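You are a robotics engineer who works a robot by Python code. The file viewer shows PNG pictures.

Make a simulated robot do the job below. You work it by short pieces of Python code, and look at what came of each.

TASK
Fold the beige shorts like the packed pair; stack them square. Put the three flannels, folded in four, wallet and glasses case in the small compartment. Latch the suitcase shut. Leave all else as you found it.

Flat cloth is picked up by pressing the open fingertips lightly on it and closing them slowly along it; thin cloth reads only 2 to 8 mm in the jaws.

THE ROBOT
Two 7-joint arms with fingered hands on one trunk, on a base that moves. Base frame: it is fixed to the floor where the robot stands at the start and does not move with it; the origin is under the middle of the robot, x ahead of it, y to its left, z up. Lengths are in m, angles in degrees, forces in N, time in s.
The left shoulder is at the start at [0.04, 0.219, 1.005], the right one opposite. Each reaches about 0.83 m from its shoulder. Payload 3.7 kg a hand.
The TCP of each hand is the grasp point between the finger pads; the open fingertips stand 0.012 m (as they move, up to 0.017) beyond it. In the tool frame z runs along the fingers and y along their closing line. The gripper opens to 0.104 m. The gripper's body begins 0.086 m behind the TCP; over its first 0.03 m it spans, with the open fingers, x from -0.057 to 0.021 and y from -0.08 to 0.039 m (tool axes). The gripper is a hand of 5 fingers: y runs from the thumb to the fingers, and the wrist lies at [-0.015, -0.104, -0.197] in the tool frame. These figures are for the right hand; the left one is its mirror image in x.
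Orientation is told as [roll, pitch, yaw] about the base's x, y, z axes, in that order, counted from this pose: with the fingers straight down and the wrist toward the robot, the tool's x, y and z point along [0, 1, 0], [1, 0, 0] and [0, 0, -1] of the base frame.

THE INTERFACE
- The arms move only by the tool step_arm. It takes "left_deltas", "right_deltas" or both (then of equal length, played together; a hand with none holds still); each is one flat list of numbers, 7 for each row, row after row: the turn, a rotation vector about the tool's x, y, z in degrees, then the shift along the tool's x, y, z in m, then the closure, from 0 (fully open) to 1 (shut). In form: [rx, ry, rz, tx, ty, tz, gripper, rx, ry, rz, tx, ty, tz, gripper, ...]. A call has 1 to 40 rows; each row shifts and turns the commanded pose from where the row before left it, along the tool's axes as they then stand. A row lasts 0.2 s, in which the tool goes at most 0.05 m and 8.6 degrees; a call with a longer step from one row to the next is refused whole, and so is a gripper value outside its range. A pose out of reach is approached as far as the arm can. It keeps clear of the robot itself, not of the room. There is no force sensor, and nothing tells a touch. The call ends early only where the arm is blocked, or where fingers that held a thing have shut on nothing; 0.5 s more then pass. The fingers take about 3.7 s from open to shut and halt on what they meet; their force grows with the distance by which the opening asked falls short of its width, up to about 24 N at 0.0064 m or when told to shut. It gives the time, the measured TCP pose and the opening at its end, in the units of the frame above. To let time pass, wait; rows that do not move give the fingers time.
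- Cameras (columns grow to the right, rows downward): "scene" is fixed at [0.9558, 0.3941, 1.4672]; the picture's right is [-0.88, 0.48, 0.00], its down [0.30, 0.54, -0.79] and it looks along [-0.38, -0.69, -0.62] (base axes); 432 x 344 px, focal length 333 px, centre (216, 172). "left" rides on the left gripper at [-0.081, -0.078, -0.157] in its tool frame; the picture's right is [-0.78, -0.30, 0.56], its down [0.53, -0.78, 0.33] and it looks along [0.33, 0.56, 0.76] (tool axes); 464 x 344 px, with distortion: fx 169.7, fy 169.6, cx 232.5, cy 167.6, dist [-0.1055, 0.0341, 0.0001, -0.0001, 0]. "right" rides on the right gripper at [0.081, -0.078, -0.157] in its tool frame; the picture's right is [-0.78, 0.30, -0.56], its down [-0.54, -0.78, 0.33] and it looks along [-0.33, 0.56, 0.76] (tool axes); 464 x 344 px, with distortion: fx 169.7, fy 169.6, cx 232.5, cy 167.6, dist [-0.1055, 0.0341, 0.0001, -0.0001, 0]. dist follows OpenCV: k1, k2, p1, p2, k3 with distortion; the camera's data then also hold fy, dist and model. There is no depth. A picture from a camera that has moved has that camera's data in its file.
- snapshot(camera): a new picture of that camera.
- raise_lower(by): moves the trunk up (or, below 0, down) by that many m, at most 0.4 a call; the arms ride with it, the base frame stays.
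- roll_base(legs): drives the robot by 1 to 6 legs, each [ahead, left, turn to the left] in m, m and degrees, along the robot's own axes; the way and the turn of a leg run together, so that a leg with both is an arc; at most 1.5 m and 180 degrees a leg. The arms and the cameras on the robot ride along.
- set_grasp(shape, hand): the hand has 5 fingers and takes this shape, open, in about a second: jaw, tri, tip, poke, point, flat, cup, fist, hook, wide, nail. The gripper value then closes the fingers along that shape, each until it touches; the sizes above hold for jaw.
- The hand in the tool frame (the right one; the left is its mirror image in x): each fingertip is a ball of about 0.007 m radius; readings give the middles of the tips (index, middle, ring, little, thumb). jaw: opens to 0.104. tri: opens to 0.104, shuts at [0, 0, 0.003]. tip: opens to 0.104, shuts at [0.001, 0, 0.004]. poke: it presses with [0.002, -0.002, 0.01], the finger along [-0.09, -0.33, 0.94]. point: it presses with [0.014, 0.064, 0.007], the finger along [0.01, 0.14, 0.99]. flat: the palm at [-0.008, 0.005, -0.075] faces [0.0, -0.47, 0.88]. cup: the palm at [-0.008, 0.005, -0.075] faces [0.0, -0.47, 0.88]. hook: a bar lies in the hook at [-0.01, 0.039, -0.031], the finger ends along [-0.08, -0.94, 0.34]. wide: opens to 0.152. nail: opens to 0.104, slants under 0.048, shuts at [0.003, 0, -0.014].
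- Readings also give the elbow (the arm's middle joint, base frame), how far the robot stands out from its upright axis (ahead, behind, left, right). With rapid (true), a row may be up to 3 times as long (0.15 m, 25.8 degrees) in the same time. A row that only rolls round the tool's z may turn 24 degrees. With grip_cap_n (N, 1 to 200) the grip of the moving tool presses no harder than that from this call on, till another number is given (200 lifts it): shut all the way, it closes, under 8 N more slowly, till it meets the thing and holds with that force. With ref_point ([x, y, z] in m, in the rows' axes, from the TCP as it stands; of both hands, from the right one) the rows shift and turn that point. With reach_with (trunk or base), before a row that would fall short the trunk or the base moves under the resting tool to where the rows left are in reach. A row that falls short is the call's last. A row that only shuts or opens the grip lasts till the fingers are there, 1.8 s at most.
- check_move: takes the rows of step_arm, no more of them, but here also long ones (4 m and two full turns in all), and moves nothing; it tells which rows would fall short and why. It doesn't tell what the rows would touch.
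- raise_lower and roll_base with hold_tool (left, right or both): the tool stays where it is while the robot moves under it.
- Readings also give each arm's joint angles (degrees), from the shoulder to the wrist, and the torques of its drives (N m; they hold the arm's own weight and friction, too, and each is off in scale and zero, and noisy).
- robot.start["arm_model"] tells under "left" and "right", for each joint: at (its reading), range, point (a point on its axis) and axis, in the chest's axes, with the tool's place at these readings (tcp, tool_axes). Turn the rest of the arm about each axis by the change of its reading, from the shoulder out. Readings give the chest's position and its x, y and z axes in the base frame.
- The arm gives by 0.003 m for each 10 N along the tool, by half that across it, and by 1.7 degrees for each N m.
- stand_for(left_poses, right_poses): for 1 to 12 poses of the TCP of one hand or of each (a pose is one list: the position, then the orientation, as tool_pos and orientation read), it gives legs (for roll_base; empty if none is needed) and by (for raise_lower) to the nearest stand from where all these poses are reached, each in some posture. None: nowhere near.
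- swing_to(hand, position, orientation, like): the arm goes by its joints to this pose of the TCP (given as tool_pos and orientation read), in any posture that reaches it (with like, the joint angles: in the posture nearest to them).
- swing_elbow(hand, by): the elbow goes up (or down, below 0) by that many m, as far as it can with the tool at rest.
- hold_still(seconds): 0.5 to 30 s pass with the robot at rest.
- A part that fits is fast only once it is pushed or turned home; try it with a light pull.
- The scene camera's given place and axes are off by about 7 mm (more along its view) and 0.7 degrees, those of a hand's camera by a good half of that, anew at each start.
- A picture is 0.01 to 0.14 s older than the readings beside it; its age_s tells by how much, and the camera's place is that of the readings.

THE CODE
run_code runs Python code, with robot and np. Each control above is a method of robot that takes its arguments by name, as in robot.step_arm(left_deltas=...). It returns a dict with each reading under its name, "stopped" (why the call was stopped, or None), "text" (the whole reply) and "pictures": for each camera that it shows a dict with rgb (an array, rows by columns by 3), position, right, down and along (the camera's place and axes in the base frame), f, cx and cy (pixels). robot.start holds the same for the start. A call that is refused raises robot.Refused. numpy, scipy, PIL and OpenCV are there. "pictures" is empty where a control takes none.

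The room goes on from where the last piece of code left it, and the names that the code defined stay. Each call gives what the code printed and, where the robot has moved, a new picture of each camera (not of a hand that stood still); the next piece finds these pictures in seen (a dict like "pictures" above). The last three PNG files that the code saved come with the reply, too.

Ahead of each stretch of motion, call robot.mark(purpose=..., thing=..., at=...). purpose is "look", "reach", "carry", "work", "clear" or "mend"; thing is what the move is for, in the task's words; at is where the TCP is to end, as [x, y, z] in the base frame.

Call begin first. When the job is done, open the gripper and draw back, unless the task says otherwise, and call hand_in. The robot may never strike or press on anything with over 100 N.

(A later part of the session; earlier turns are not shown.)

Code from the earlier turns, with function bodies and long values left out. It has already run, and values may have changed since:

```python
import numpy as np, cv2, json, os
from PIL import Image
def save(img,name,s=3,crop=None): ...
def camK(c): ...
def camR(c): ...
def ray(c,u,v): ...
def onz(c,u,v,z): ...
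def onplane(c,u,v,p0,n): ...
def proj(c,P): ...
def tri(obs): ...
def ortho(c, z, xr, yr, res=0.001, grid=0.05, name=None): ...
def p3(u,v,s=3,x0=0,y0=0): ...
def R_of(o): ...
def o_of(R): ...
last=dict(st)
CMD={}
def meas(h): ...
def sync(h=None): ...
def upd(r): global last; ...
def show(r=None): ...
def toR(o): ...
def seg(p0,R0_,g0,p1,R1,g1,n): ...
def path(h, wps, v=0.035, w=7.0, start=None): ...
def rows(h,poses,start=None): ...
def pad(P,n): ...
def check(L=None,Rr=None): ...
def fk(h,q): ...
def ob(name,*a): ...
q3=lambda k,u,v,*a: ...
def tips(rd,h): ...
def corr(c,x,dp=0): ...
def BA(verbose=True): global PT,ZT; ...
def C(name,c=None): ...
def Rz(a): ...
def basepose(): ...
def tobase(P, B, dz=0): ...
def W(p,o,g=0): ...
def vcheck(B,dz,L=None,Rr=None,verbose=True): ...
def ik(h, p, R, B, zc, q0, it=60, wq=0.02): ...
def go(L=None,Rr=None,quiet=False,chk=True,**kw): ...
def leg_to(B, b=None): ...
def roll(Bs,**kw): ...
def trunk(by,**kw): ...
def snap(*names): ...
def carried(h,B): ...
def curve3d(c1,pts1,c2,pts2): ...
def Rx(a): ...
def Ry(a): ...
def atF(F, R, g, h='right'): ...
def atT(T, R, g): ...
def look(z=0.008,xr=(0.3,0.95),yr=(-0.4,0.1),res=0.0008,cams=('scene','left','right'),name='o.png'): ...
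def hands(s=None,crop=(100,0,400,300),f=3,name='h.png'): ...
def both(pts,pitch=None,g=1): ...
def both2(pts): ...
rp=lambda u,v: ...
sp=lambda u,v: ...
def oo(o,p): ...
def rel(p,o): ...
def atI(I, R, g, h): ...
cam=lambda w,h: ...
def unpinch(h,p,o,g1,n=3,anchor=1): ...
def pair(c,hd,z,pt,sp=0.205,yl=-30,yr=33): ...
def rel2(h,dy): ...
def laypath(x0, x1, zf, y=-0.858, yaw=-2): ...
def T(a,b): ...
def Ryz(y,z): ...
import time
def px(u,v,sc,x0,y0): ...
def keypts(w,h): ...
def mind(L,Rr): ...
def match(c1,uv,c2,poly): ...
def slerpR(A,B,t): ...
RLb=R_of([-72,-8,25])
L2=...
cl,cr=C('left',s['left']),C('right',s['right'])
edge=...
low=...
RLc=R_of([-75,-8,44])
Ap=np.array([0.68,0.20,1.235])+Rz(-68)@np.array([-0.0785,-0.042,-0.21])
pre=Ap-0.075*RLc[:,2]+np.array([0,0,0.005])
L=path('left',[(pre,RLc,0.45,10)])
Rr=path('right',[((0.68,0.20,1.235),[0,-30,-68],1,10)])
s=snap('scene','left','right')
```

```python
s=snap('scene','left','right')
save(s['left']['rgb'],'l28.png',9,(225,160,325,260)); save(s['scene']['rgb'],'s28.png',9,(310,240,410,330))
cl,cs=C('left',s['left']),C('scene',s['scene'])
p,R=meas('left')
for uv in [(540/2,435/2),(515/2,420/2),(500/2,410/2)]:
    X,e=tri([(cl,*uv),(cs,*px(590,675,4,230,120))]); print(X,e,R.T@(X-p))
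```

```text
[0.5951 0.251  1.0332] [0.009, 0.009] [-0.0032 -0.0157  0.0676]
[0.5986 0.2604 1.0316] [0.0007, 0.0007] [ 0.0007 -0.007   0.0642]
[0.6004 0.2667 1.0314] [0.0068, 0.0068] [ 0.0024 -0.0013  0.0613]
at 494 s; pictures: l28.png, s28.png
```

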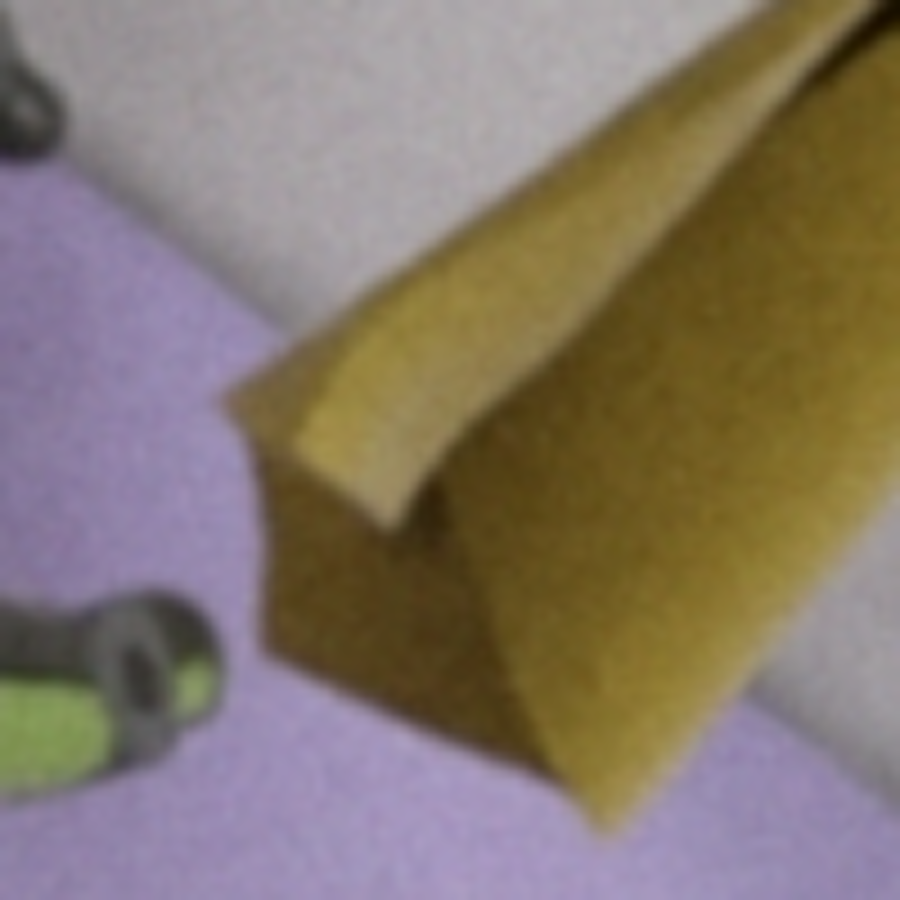

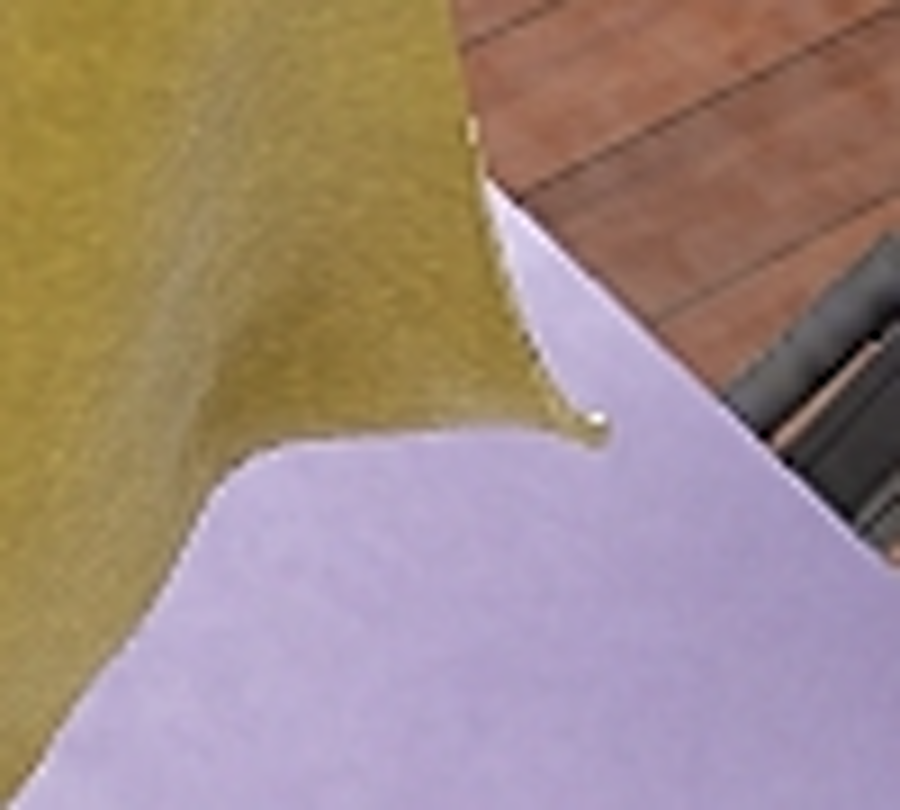

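```python
X,e=tri([(cl,*px(390,530,9,225,160)),(cs,*px(265,447,9,310,240))]); print(X,e,R.T@(X-p))
tg=p+R@np.array([-0.017,-0.013,0.091]); mid=p+R@np.array([-0.014,-0.010,0.045])
L=path('left',[(mid,RLc,0.5,2),(tg,RLc,0.6,3),(tg,RLc,0.85,1),(tg,RLc,1.0,1),(tg,RLc,1.0,1)])
robot.mark(purpose='mend',thing='yellow flannel',at=list(tg))
go(L)
s=snap('scene','left','right'); hands(s,crop=(0,0,464,344),f=2,name='h29.png'); save(s['scene']['rgb'],'s29.png',4,(230,120,432,344))
print(np.linalg.norm(meas('left')[0]-meas('right')[0]))
```

```text
[0.6331 0.2252 1.0079] [0.0001, 0.0001] [ 0.0105 -0.0099  0.1179]
t 497.6 stopped: None
left [0.6138 0.234  1.0412] [-74.9, -7.8, 44.1] w 0.0119 q [21.9, 14.7, -57.5, 121.6, -41.2, -71.8, 131.7] elb [0.3048, 0.5471, 0.9421]
right [0.6803 0.2011 1.2346] [-0.2, -30.0, -67.8] w 0.0 q [125.5, -14.6, -122.2, 58.7, 83.5, -115.4, 115.0] elb [0.4179, 0.1371, 1.3941]
base [0.1327, 0.273, -1.9] chest [0.1329, 0.2705, 1.2263] [-0.464, 0.007]
left err [-0.0007  0.0006  0.0005] tips [[-0.006, 0.0085, 0.0028], [0.0105, 0.011, 0.0032], [0.0275, 0.0074, -0.0003], [0.0436, 0.0085, -0.0121], [-0.0012, -0.0079, 0.0008]] tq [8.26, -1.7, 2.42, 5.36, -1.01, 0.69, 0.02]
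0.20714299408862472
at 498 s; pictures: scene, left, h29.png, s29.png
```

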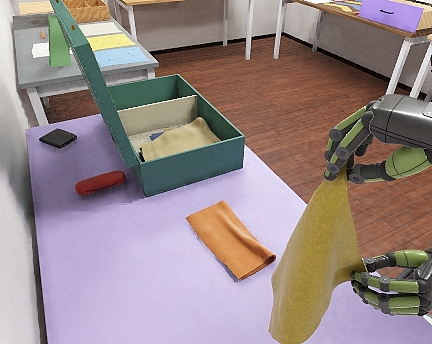

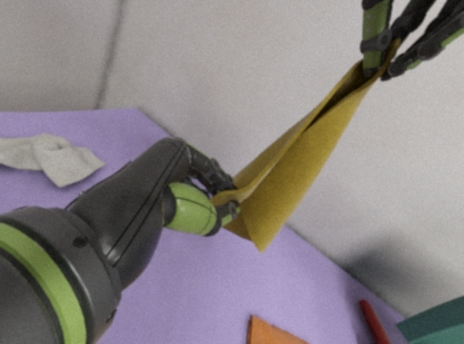

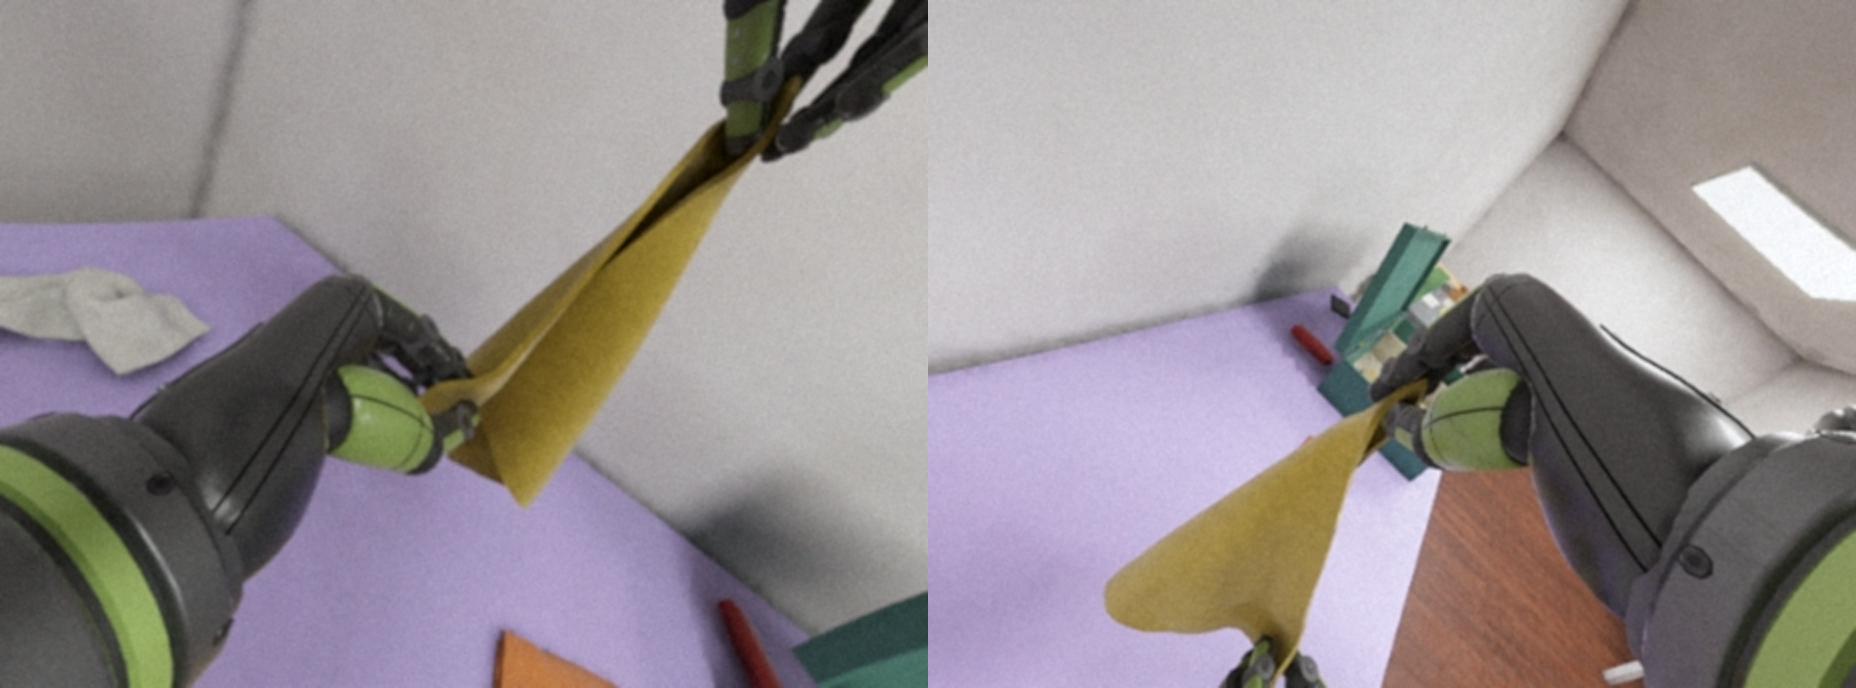

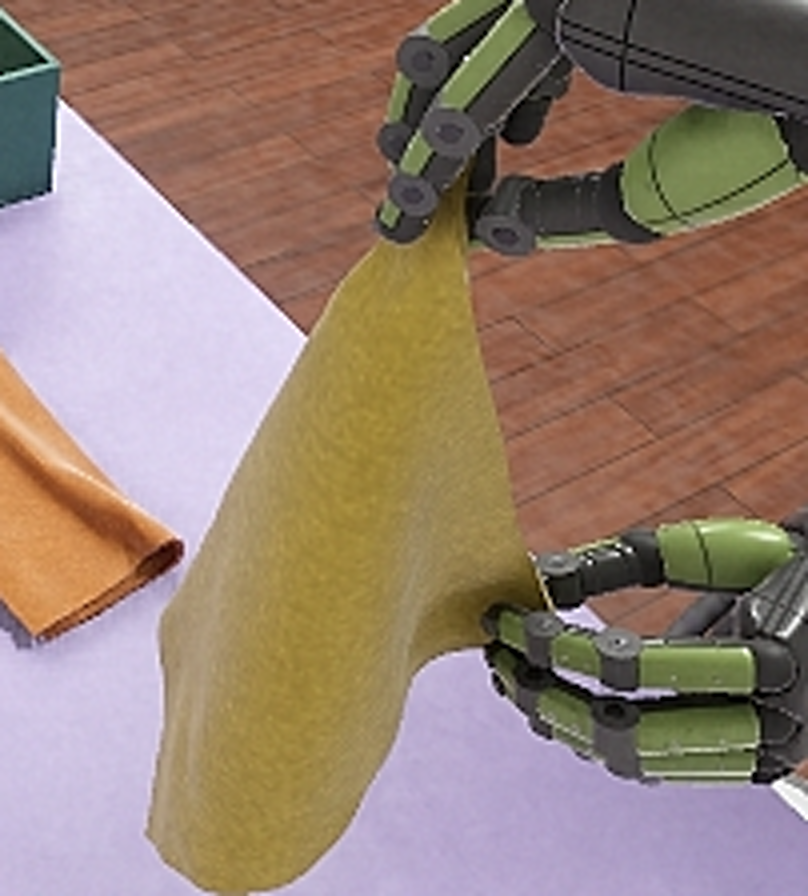

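```python
(pl,Rl),(pr,Rr_)=pair((0.535,0.235),-2,1.06,-6,0.205,yl=-13,yr=13)
Rr0=CMD['right'][1]
L=path('left',[((0.575,0.305,1.05),slerpR(RLc,Rl,0.5),1,7),(pl,Rl,1,7)])
Rr=path('right',[((0.615,0.16,1.165),slerpR(Rr0,Rr_,0.55),1,7),(pr,Rr_,1,7)])
print(mind(L,Rr))
robot.mark(purpose='work',thing='yellow flannel',at=list(pl))
go(L,Rr)
time.sleep(1.5)
s=snap('scene','left','right'); hands(s,crop=(0,0,464,344),f=2,name='h30.png'); save(s['scene']['rgb'],'s30.png',4,(230,120,432,344))
```

```text
[(0.213, 0.199), (0.205, 0.193), (0.19, 0.188), (0.171, 0.185), (0.159, 0.184), (0.153, 0.186), (0.134, 0.189), (0.112, 0.185), (0.092, 0.184), (0.077, 0.184), (0.067, 0.186), (0.066, 0.191), (0.072, 0.197), (0.082, 0.205)]
t 502.7 stopped: None
left [0.5377 0.3365 1.0609] [1.2, -5.8, -14.7] w 0.002 q [65.0, 34.3, -58.9, 136.4, 42.2, -105.0, 66.3] elb [0.4329, 0.6431, 1.1219]
right [0.5329 0.1325 1.0599] [-1.5, -6.0, 11.1] w 0.0 q [118.7, 47.2, -116.3, 138.8, 54.0, -67.1, 88.7] elb [0.36, -0.178, 1.3292]
base [0.1327, 0.273, -2.0] chest [0.1327, 0.2694, 1.2266] [-0.464, 0.007]
left err [-0.0009 -0.0009  0.0009] tips [[-0.0055, 0.0067, 0.0043], [0.0105, 0.0059, 0.0025], [0.0283, 0.0016, -0.0005], [0.0431, 0.0039, -0.0115], [-0.0012, -0.008, 0.002]] tq [11.58, 0.81, 4.54, 1.11, -0.78, 0.35, 0.07]
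right err [ 0.0015 -0.0001 -0.0001] tips [[0.0076, 0.0067, 0.0045], [-0.0104, 0.0088, 0.0056], [-0.0278, 0.001, -0.0002], [-0.043, 0.0023, -0.0117], [-0.0045, -0.0031, 0.0019]] tq [11.05, -2.48, 4.68, -0.55, -0.9, 0.01, 0.05]
at 505 s; pictures: scene, right, left, h30.png, s30.png
```

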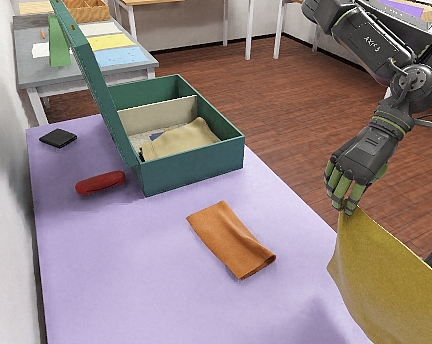

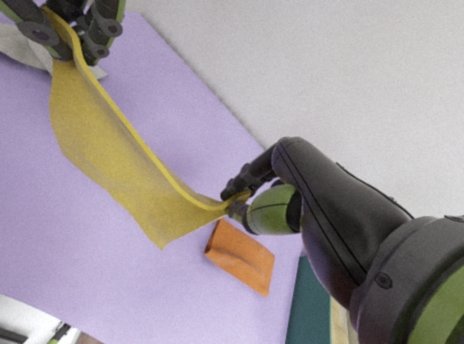

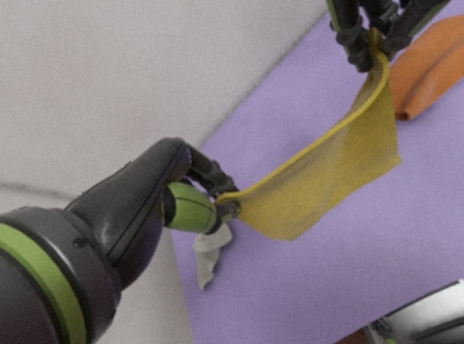

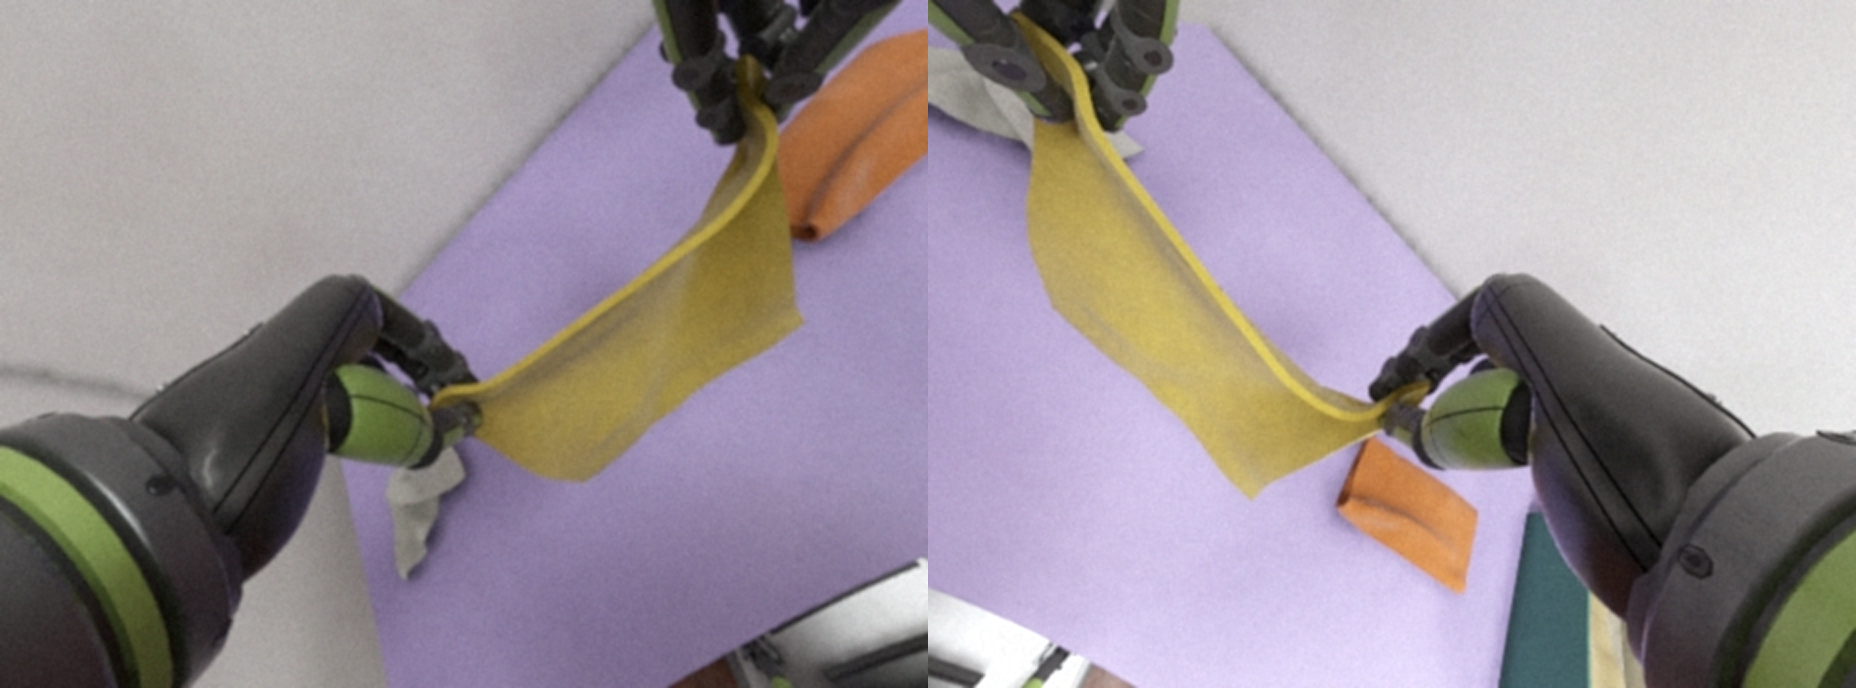

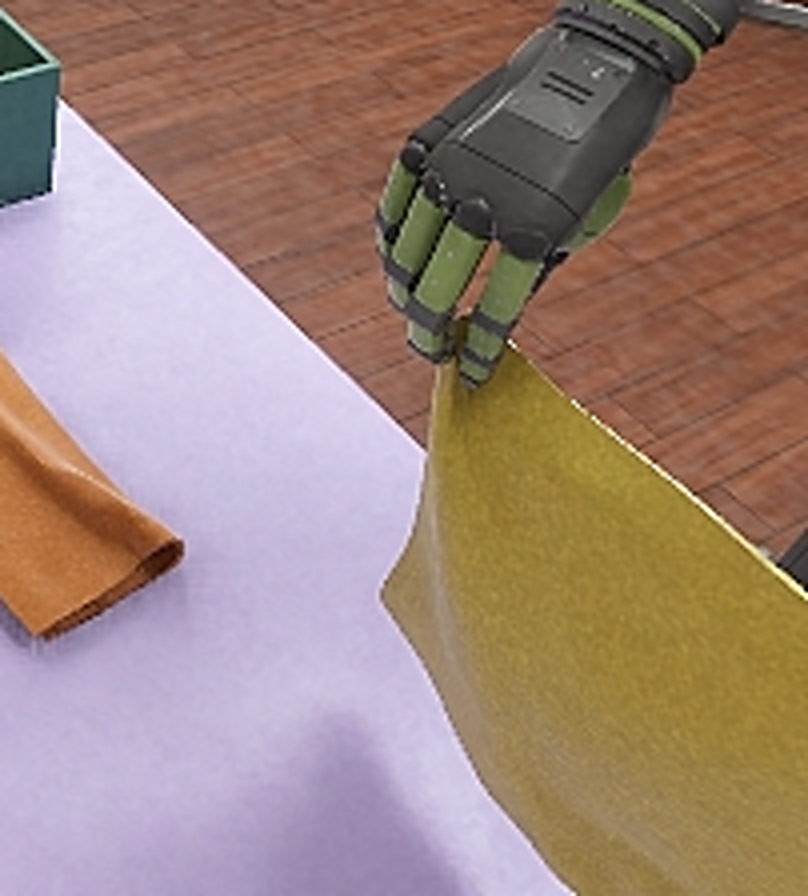

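```python
cl,cr,cs=C('left',s['left']),C('right',s['right']),C('scene',s['scene'])
print('bl',tri([(cl,583/2,481/2),(cr,(1053-928)/2,306/2)]))
print('br',tri([(cl,803/2,322/2),(cr,(1253-928)/2,498/2)]))
print('tl',tri([(cl,432/2,405/2),(cr,(1015-928)/2,17/2)]))
print('tr',tri([(cl,748/2,58/2),(cr,(1424-928)/2,382/2)]))
top=[((u-928)/2,v/2) for u,v in [(1015,17),(1072,68),(1090,135),(1190,265),(1290,385),(1350,415),(1400,395),(1424,382)]]
P=[match(cl,(u/2,v/2),cr,top)[0] for u,v in [(432,405),(450,390),(490,387),(550,347),(620,297),(700,237),(750,185),(768,125),(748,58)]]
print(np.array(P)); print(np.linalg.norm(np.diff(P,axis=0),axis=1).sum())
```

```text
bl (array([0.5171, 0.3601, 0.8503]), [0.0, 0.0])
br (array([0.4979, 0.1156, 0.8328]), [0.0007, 0.0007])
tl (array([0.522 , 0.3384, 1.091 ]), [0.0, 0.0])
tr (array([0.5339, 0.1367, 1.087 ]), [0.0008, 0.0008])
[[0.522  0.3384 1.091 ]
 [0.5318 0.3326 1.0777]
 [0.5243 0.318  1.0655]
 [0.5182 0.2823 1.0624]
 [0.5133 0.2425 1.0578]
 [0.5078 0.1984 1.0542]
 [0.4867 0.1956 1.0935]
 [0.4627 0.2235 1.1478]
 [0.5326 0.1377 1.0873]]
0.3956918507972843
at 505 s; pictures: none, as the robot has not moved
```

```python
def pair2(c,z,pt,sp=0.215,rl=22,yi=6,hd=-2,dl=(0,0,0),dr=(0,0,0)):
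    u=np.array([-np.sin(np.radians(hd)),np.cos(np.radians(hd)),0]); c=np.array([c[0],c[1],z]); D=R_of([0,0,0])
    return (c+u*sp/2+dl,Rz(hd)@Ry(pt)@Rz(-yi)@Rx(-rl)@D),(c-u*sp/2+dr,Rz(hd)@Ry(pt)@Rz(yi)@Rx(rl)@D)
def two(wps):
    # wps: (pair2 result, grip, n)
    return path('left',[(w[0][0][0],w[0][0][1],w[1],w[2]) for w in wps]),path('right',[(w[0][1][0],w[0][1][1],w[1],w[2]) for w in wps])
yc=lambda x:0.235-0.035*(x-0.535)
wps=[(pair2((x,yc(x)),z,pt,dl=(0,0,-0.003)),1,n) for x,z,pt,n in [(0.55,1.01,-3,4),(0.59,0.972,0,2),(0.635,0.935,2,2),(0.68,0.90,3,2),(0.705,0.885,3,1)]]
L,Rr=two(wps); print(mind(L,Rr))
robot.mark(purpose='work',thing='yellow flannel',at=list(L[-1][0]))
go(L,Rr)
s=look(z=0.002,xr=(0.45,0.80),yr=(0.03,0.43),res=0.0007,name='o31.png'); hands(s,crop=(0,0,464,344),f=2,name='h31.png')
```

```text
[(0.109, 0.208), (0.138, 0.21), (0.168, 0.213), (0.199, 0.215), (0.199, 0.215), (0.199, 0.215), (0.199, 0.215), (0.199, 0.215), (0.199, 0.215), (0.199, 0.215), (0.199, 0.215)]
t 507.2 stopped: None
left [0.7091 0.3363 0.882 ] [-22.2, 3.1, -8.0] w 0.002 q [49.1, 31.1, -56.4, 85.2, 48.9, -55.8, 45.8] elb [0.4009, 0.629, 1.0519]
right [0.7027 0.1221 0.8855] [22.1, 2.9, 4.3] w 0.0 q [91.7, 36.7, -123.3, 85.7, 69.8, -20.6, 69.2] elb [0.4209, -0.1361, 1.224]
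base [0.1328, 0.273, -1.9] chest [0.1349, 0.2693, 1.2266] [-0.464, 0.007]
left err [ 0.0003 -0.0002  0.    ] tips [[-0.0055, 0.0067, 0.0043], [0.0105, 0.0046, 0.0023], [0.0283, 0.0016, -0.0005], [0.0431, 0.0039, -0.0115], [-0.0012, -0.008, 0.002]] tq [14.26, 1.92, 5.13, 4.39, -0.23, 0.93, 0.05]
right err [0.0015 0.0005 0.0005] tips [[0.0076, 0.0067, 0.0045], [-0.0112, 0.01, 0.0038], [-0.0278, 0.001, -0.0002], [-0.043, 0.0023, -0.0117], [-0.0045, -0.0031, 0.0019]] tq [16.28, 0.06, 5.73, -0.38, -0.23, 0.62, -0.05]
at 508 s; pictures: scene, right, left, o31.png, h31.png
```

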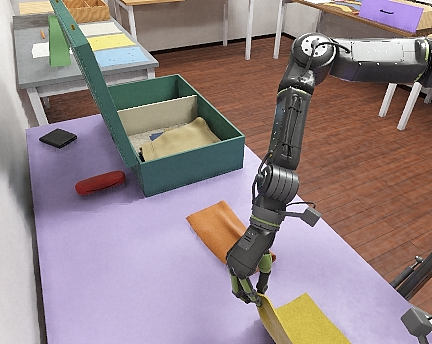

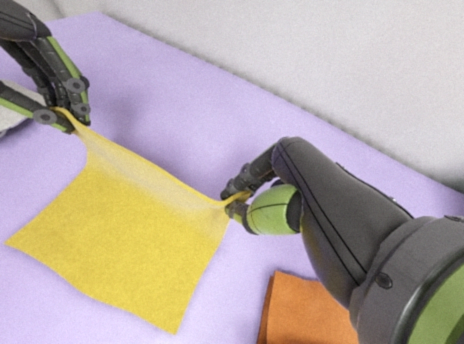

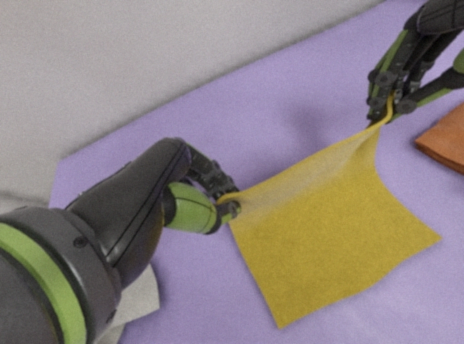

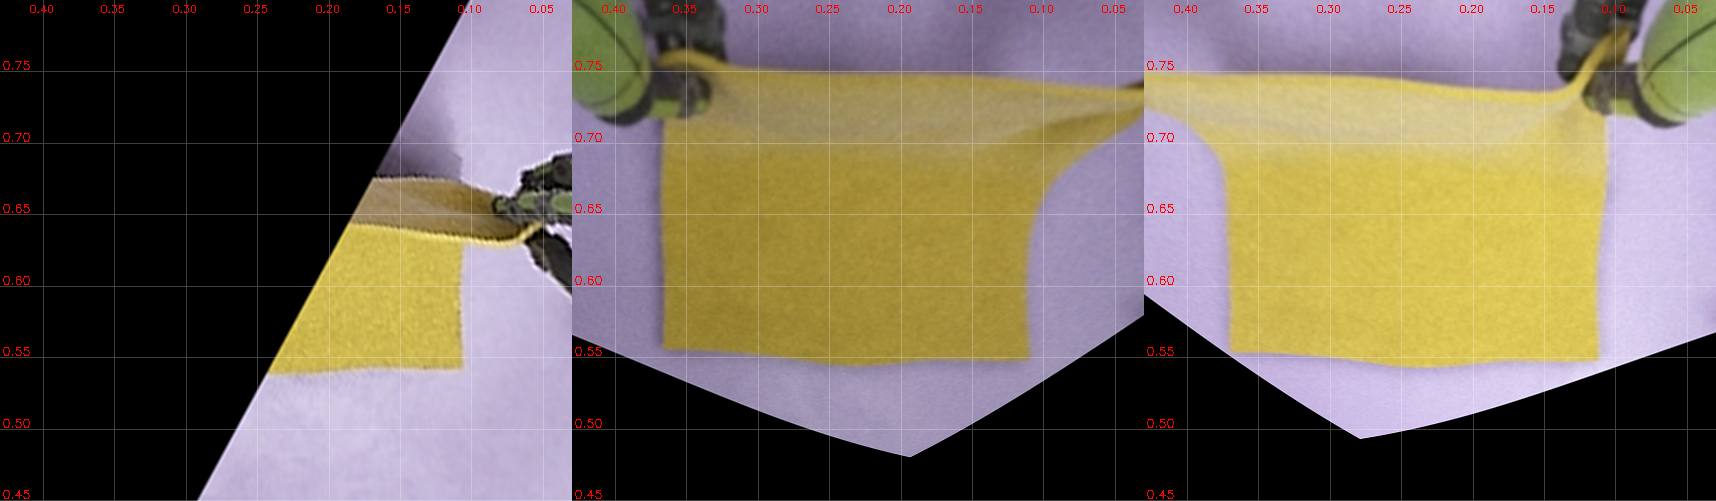

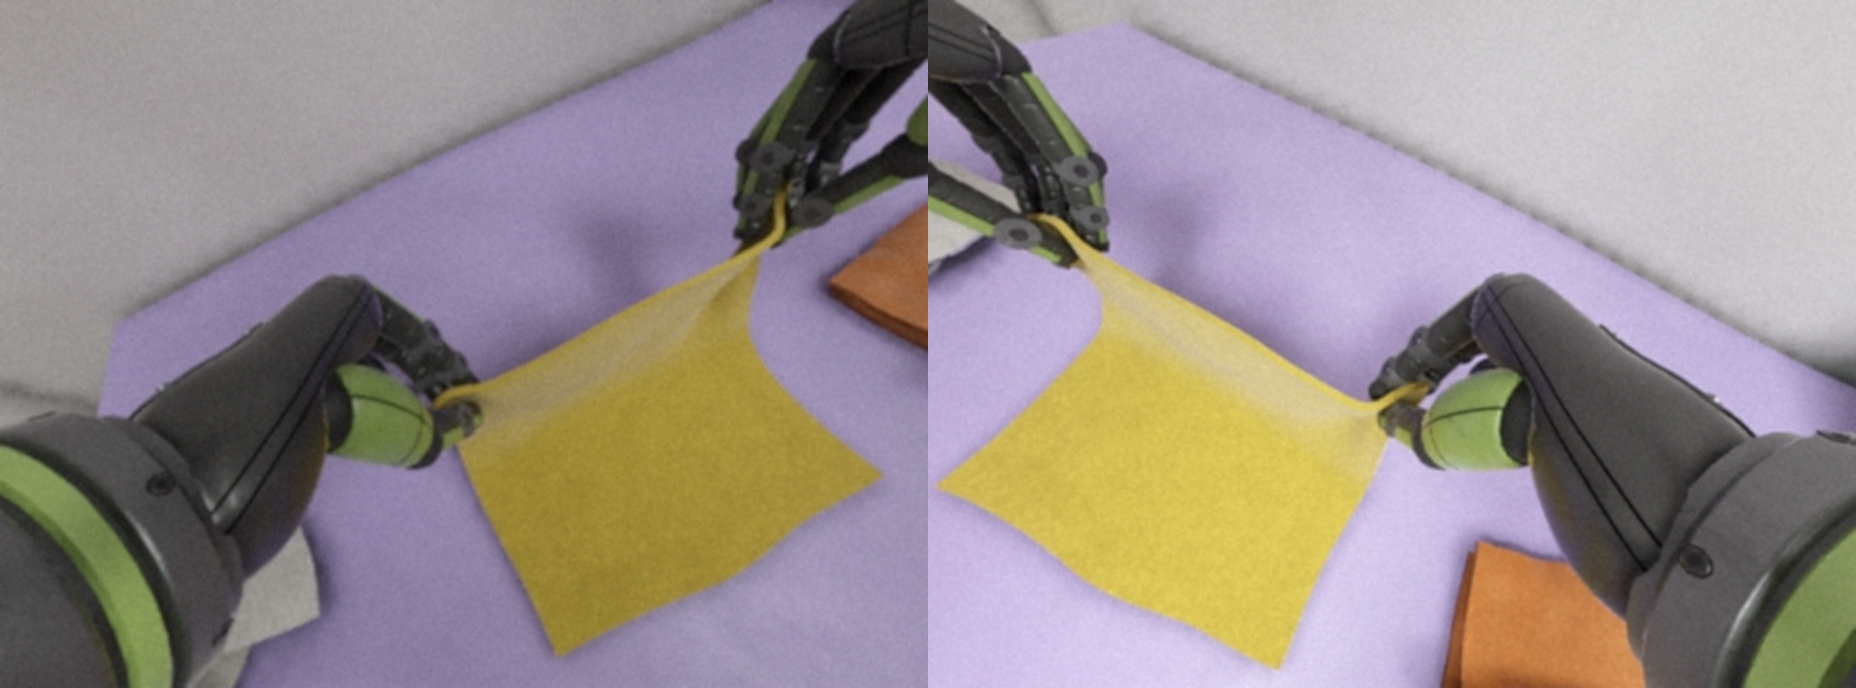

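```python
yc=lambda x:0.239-0.03*(x-0.55)
wps=[(pair2((x,yc(x)),z,pt,hd=-1.7,dl=(0,0,-0.001)),1,n) for x,z,pt,n in [(0.672,0.885,-2,1),(0.637,0.877,-12,2),(0.605,0.857,-22,2),(0.584,0.831,-31,2),(0.575,0.808,-37,1),(0.573,0.798,-40,1)]]
L,Rr=two(wps)
robot.mark(purpose='work',thing='yellow flannel',at=list(L[-1][0]))
go(L,Rr)
s=look(z=0.006,xr=(0.45,0.80),yr=(0.03,0.43),res=0.0007,name='o32.png'); hands(s,crop=(0,0,464,344),f=2,name='h32.png')
```

```text
t 510.8 stopped: None
left [0.5759 0.3448 0.7982] [-17.2, -39.9, -9.3] w 0.002 q [-10.3, 21.7, -27.7, 101.8, -52.3, -9.6, 81.2] elb [0.145, 0.5967, 0.931]
right [0.5705 0.1308 0.7978] [16.9, -39.8, 6.0] w 0.0 q [29.7, 48.7, -87.5, 101.8, -66.2, -46.1, 133.7] elb [0.2669, -0.1788, 1.0331]
base [0.1327, 0.273, -1.9] chest [0.1311, 0.269, 1.2274] [-0.464, 0.007]
left err [-0.0003 -0.001   0.0012] tips [[-0.0062, 0.0088, 0.0039], [0.0111, 0.0063, 0.0029], [0.0283, 0.0016, -0.0005], [0.0431, 0.0039, -0.0115], [-0.0013, -0.007, 0.0022]] tq [4.51, 2.21, 1.09, 6.44, -0.13, 0.38, 0.04]
right err [ 0.0007 -0.0001 -0.0002] tips [[0.0076, 0.0067, 0.0045], [-0.011, 0.0086, 0.0055], [-0.0278, 0.001, -0.0002], [-0.043, 0.0023, -0.0117], [-0.0045, -0.0031, 0.0019]] tq [8.74, 4.55, 3.67, 4.17, -0.75, -0.47, -0.04]
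at 511 s; pictures: scene, right, left, o32.png, h32.png
```

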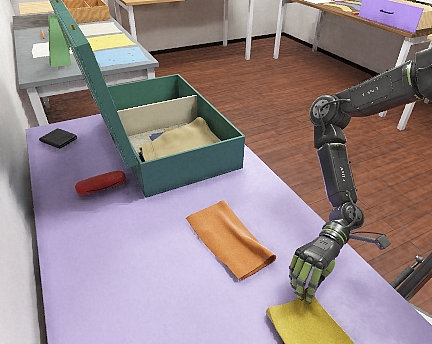

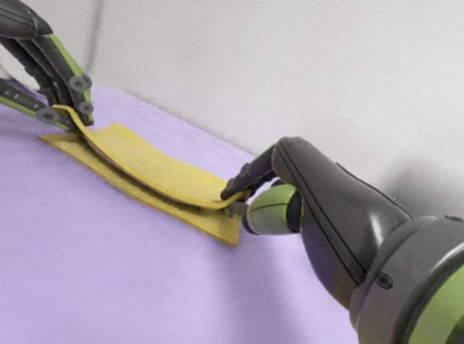

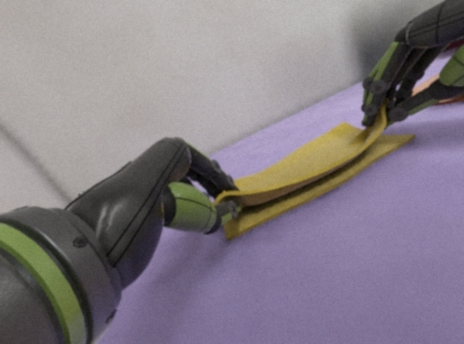

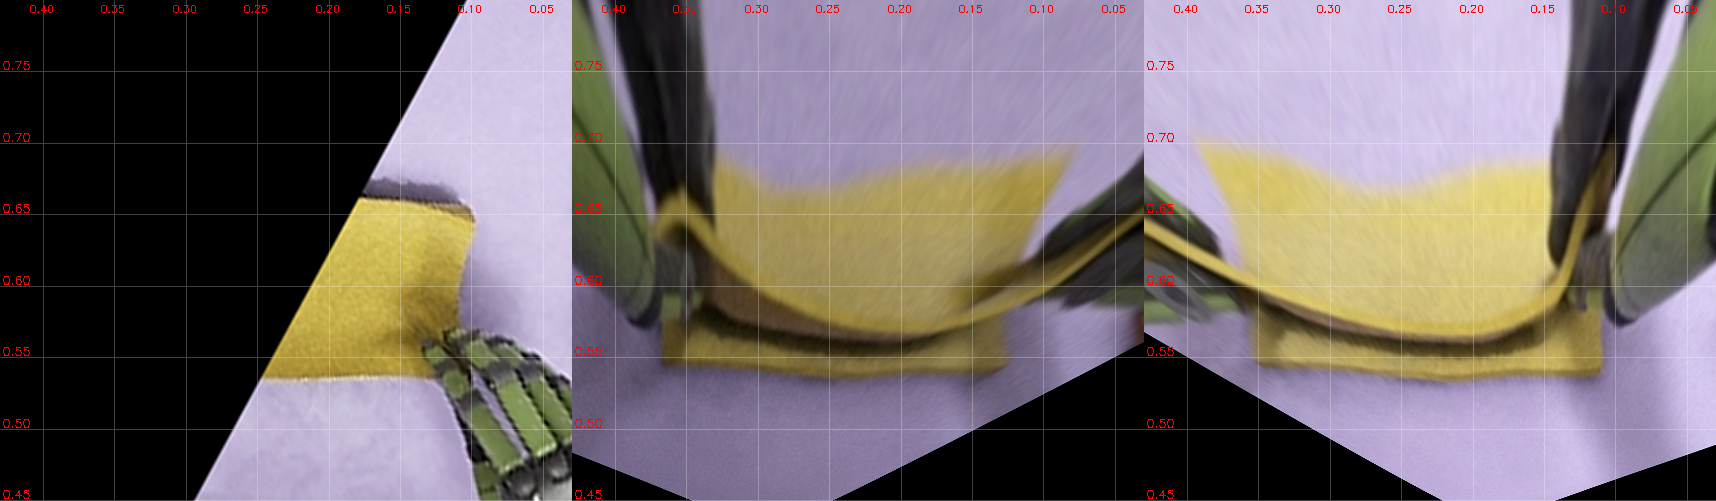

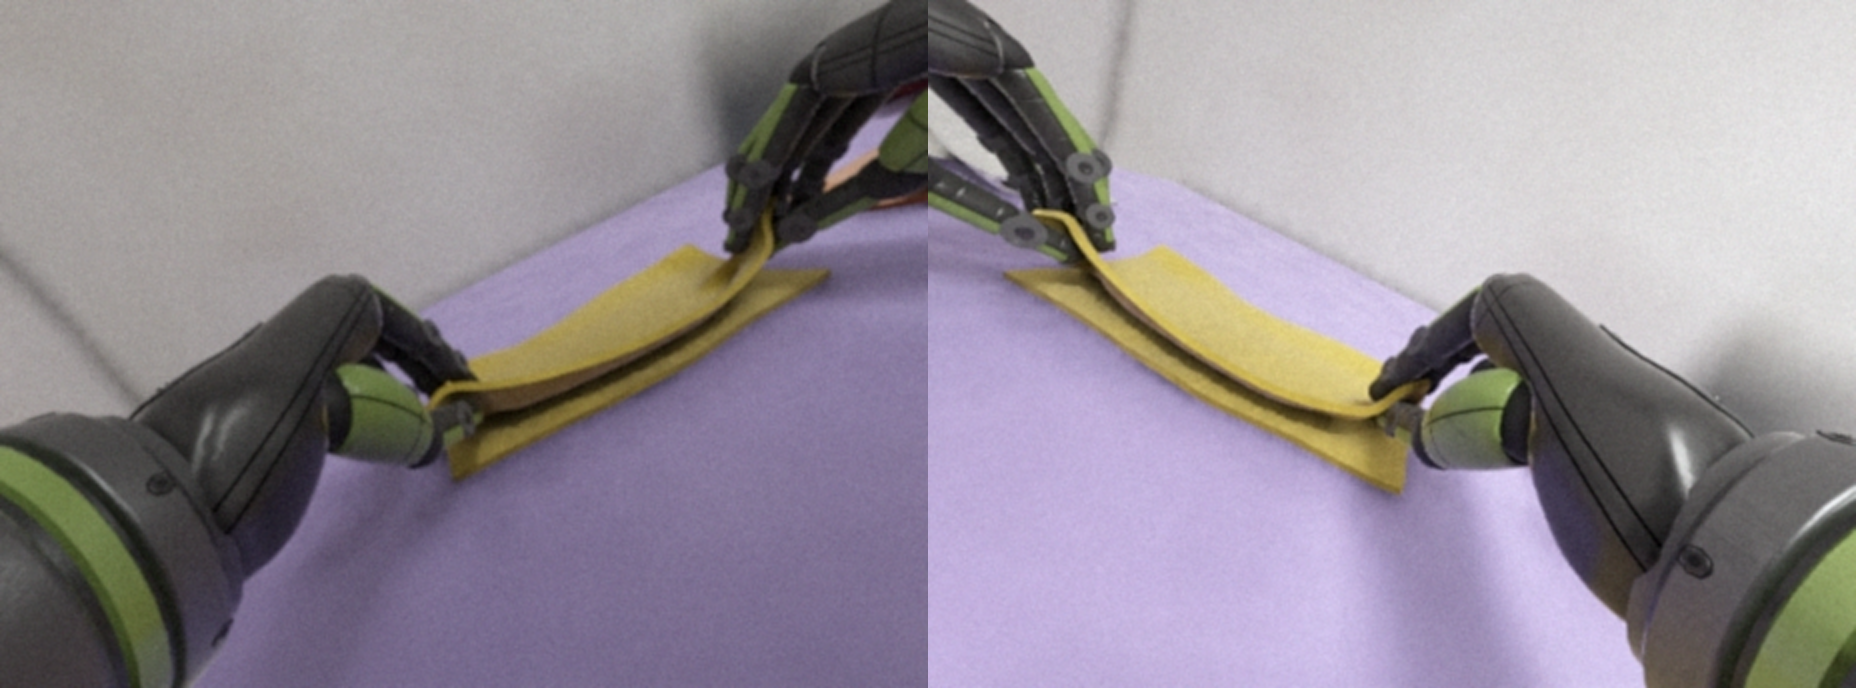

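```python
robot.mark(purpose='clear',thing='yellow flannel',at=[0.52,0.39,0.90])
c=(0.573,yc(0.573))
w0=pair2(c,0.799,-40,hd=-1.7,dl=(0,0,-0.001))
wps=[(w0,0.72,1),(pair2((0.555,c[1]),0.803,-40,sp=0.265,hd=-1.7),0.68,2),(pair2((0.535,c[1]),0.83,-34,sp=0.31,hd=-1.7),0.6,2),(pair2((0.54,c[1]),0.91,-15,sp=0.32,rl=10,hd=-1.7),0.45,4)]
L,Rr=two(wps)
go(L,Rr)
s=look(z=0.006,xr=(0.45,0.80),yr=(0.03,0.43),res=0.0007,name='o33.png'); hands(s,crop=(0,0,464,344),f=2,name='h33.png')
```

```text
t 513.6 stopped: None
left [0.5448 0.3974 0.9113] [-8.5, -15.0, -7.8] w 0.0551 q [17.3, 49.7, -46.5, 134.7, 6.8, -66.9, 63.0] elb [0.2629, 0.717, 1.025]
right [0.5362 0.0786 0.9097] [8.4, -15.0, 4.5] w 0.0558 q [55.2, 66.2, -90.0, 134.1, 4.0, -56.1, 89.5] elb [0.273, -0.237, 1.1441]
base [0.1327, 0.273, -1.9] chest [0.1325, 0.2697, 1.2266] [-0.464, 0.007]
left err [ 0.0001 -0.0008  0.0013] tips [[-0.0062, 0.035, 0.0041], [0.0114, 0.0348, 0.0041], [0.0276, 0.0357, -0.0003], [0.0435, 0.0382, -0.0116], [-0.0001, -0.0355, 0.0022]] tq [7.34, 4.31, 3.77, 4.35, -0.71, 0.61, 0.04]
right err [ 0.0009  0.0002 -0.0003] tips [[0.006, 0.0354, 0.0036], [-0.0115, 0.035, 0.0031], [-0.0265, 0.0359, 0.0009], [-0.0435, 0.0377, -0.0114], [0.0006, -0.0366, 0.0028]] tq [8.26, 4.05, 4.55, 3.7, -0.92, 0.16, 0.07]
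at 514 s; pictures: scene, right, left, o33.png, h33.png
```

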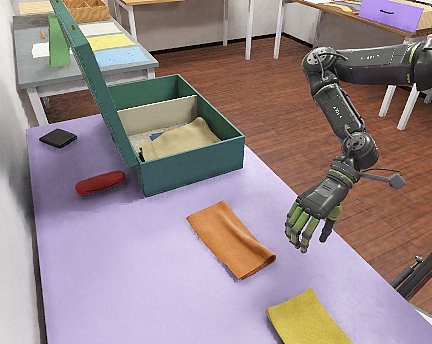

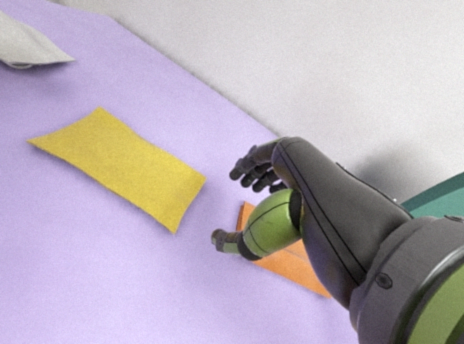

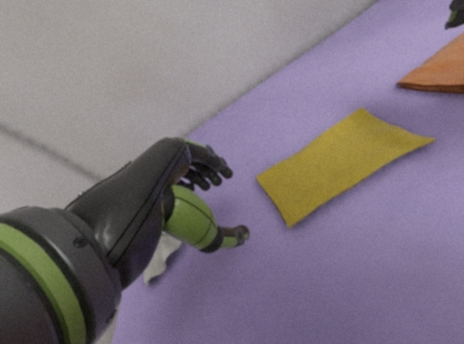

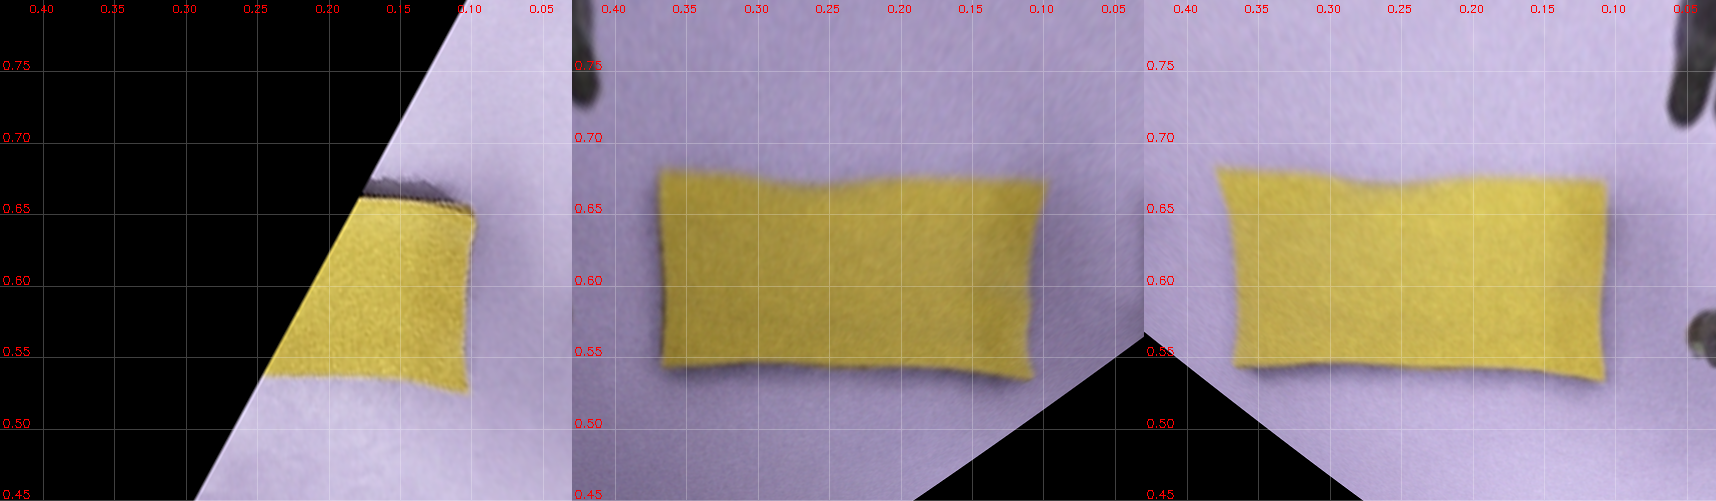

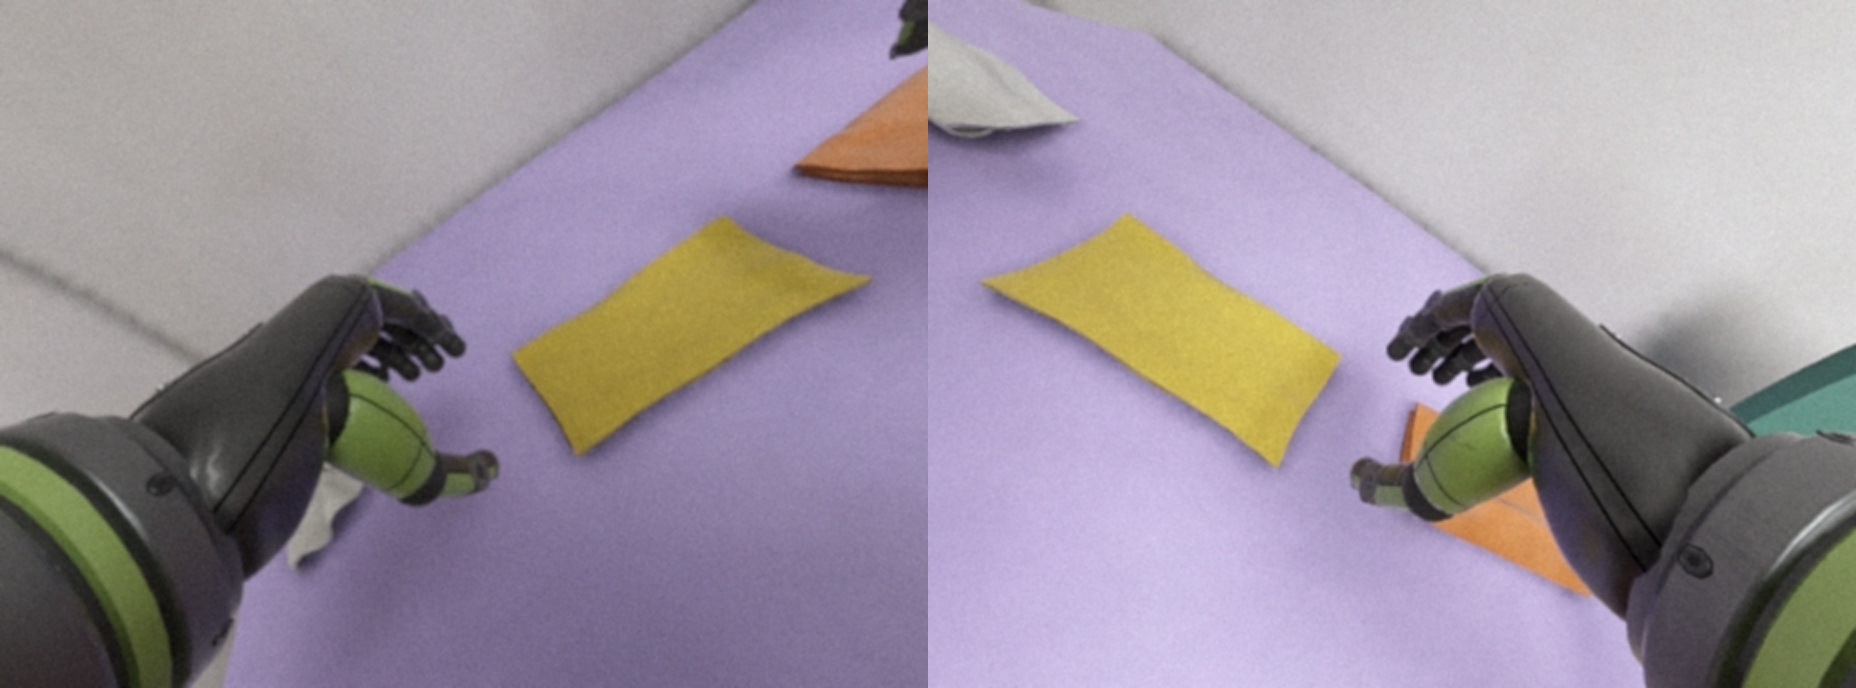

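```python
robot.mark(purpose='reach',thing='yellow and orange flannels',at=[0.588,0.237,0.81])
r=roll([0.13,0.06,-2])
L=path('left',[((0.575,0.225,0.885),[0,-5,-50],0.38,6),((0.589,0.237,0.835),[0,-1,-91.5],0.35,6)])
Rr=path('right',[((0.60,-0.13,0.885),[0,-5,48],0.38,6),((0.640,-0.125,0.835),[0,-1,88],0.35,6)])
go(L,Rr,grip_cap_n=200)
s=snap('scene','left','right')
Image.fromarray(np.hstack([ortho(C('left',s['left']),ZT+0.006,(0.47,0.75),(0.05,0.42),0.0005),ortho(C('right',s['right']),ZT+0.006,(0.47,0.75),(-0.31,0.06),0.0005)])).save('o34.png')
Image.fromarray(ortho(C('scene',s['scene']),ZT+0.006,(0.47,0.75),(-0.31,0.26),0.0005)).save('o34s.png')
```

```text
t 515.9 stopped: None
left [0.5421 0.178  0.9113] [-8.5, -15.1, -8.2] w 0.0551 q [17.3, 49.6, -46.5, 134.6, 6.7, -66.7, 63.1] elb [0.262, 0.5, 1.0252]
right [ 0.5307 -0.1412  0.9091] [8.3, -15.0, 4.1] w 0.0558 q [55.2, 66.2, -90.1, 134.1, 4.1, -56.3, 89.4] elb [0.266, -0.4531, 1.144]
base [0.1257, 0.0542, -2.3] chest [0.1275, 0.0524, 1.2266] [-0.464, 0.007]
t 519.3 stopped: None
left [0.5891 0.2384 0.8337] [0.1, -1.2, -91.6] w 0.0673 q [47.7, 48.8, -62.9, 84.9, 99.8, -63.3, -69.2] elb [0.354, 0.4922, 1.0848]
right [ 0.6398 -0.1233  0.8352] [0.2, -0.9, 88.0] w 0.0673 q [73.0, 36.3, -98.5, 66.3, 125.1, -53.1, -79.1] elb [0.405, -0.348, 1.146]
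base [0.1257, 0.0543, -2.3] chest [0.1298, 0.0545, 1.2267] [-0.464, 0.007]
left err [ 0.0001  0.0014 -0.0013] tips [[-0.0066, 0.0412, 0.0036], [0.0113, 0.0395, 0.0043], [0.0282, 0.0407, -0.0003], [0.0432, 0.043, -0.0117], [-0.0003, -0.0419, 0.0035]] tq [11.84, 3.8, 5.29, 2.4, 0.58, 0.41, 0.05]
right err [-0.0002  0.0017  0.0002] tips [[0.0057, 0.0408, 0.0032], [-0.011, 0.0418, 0.0034], [-0.0265, 0.0401, -0.0008], [-0.043, 0.0431, -0.0134], [-0.0004, -0.0421, 0.0019]] tq [17.28, 1.63, 5.17, 1.23, 0.52, 0.27, 0.08]
at 519 s; pictures: scene, right, left, o34.png, o34s.png
```

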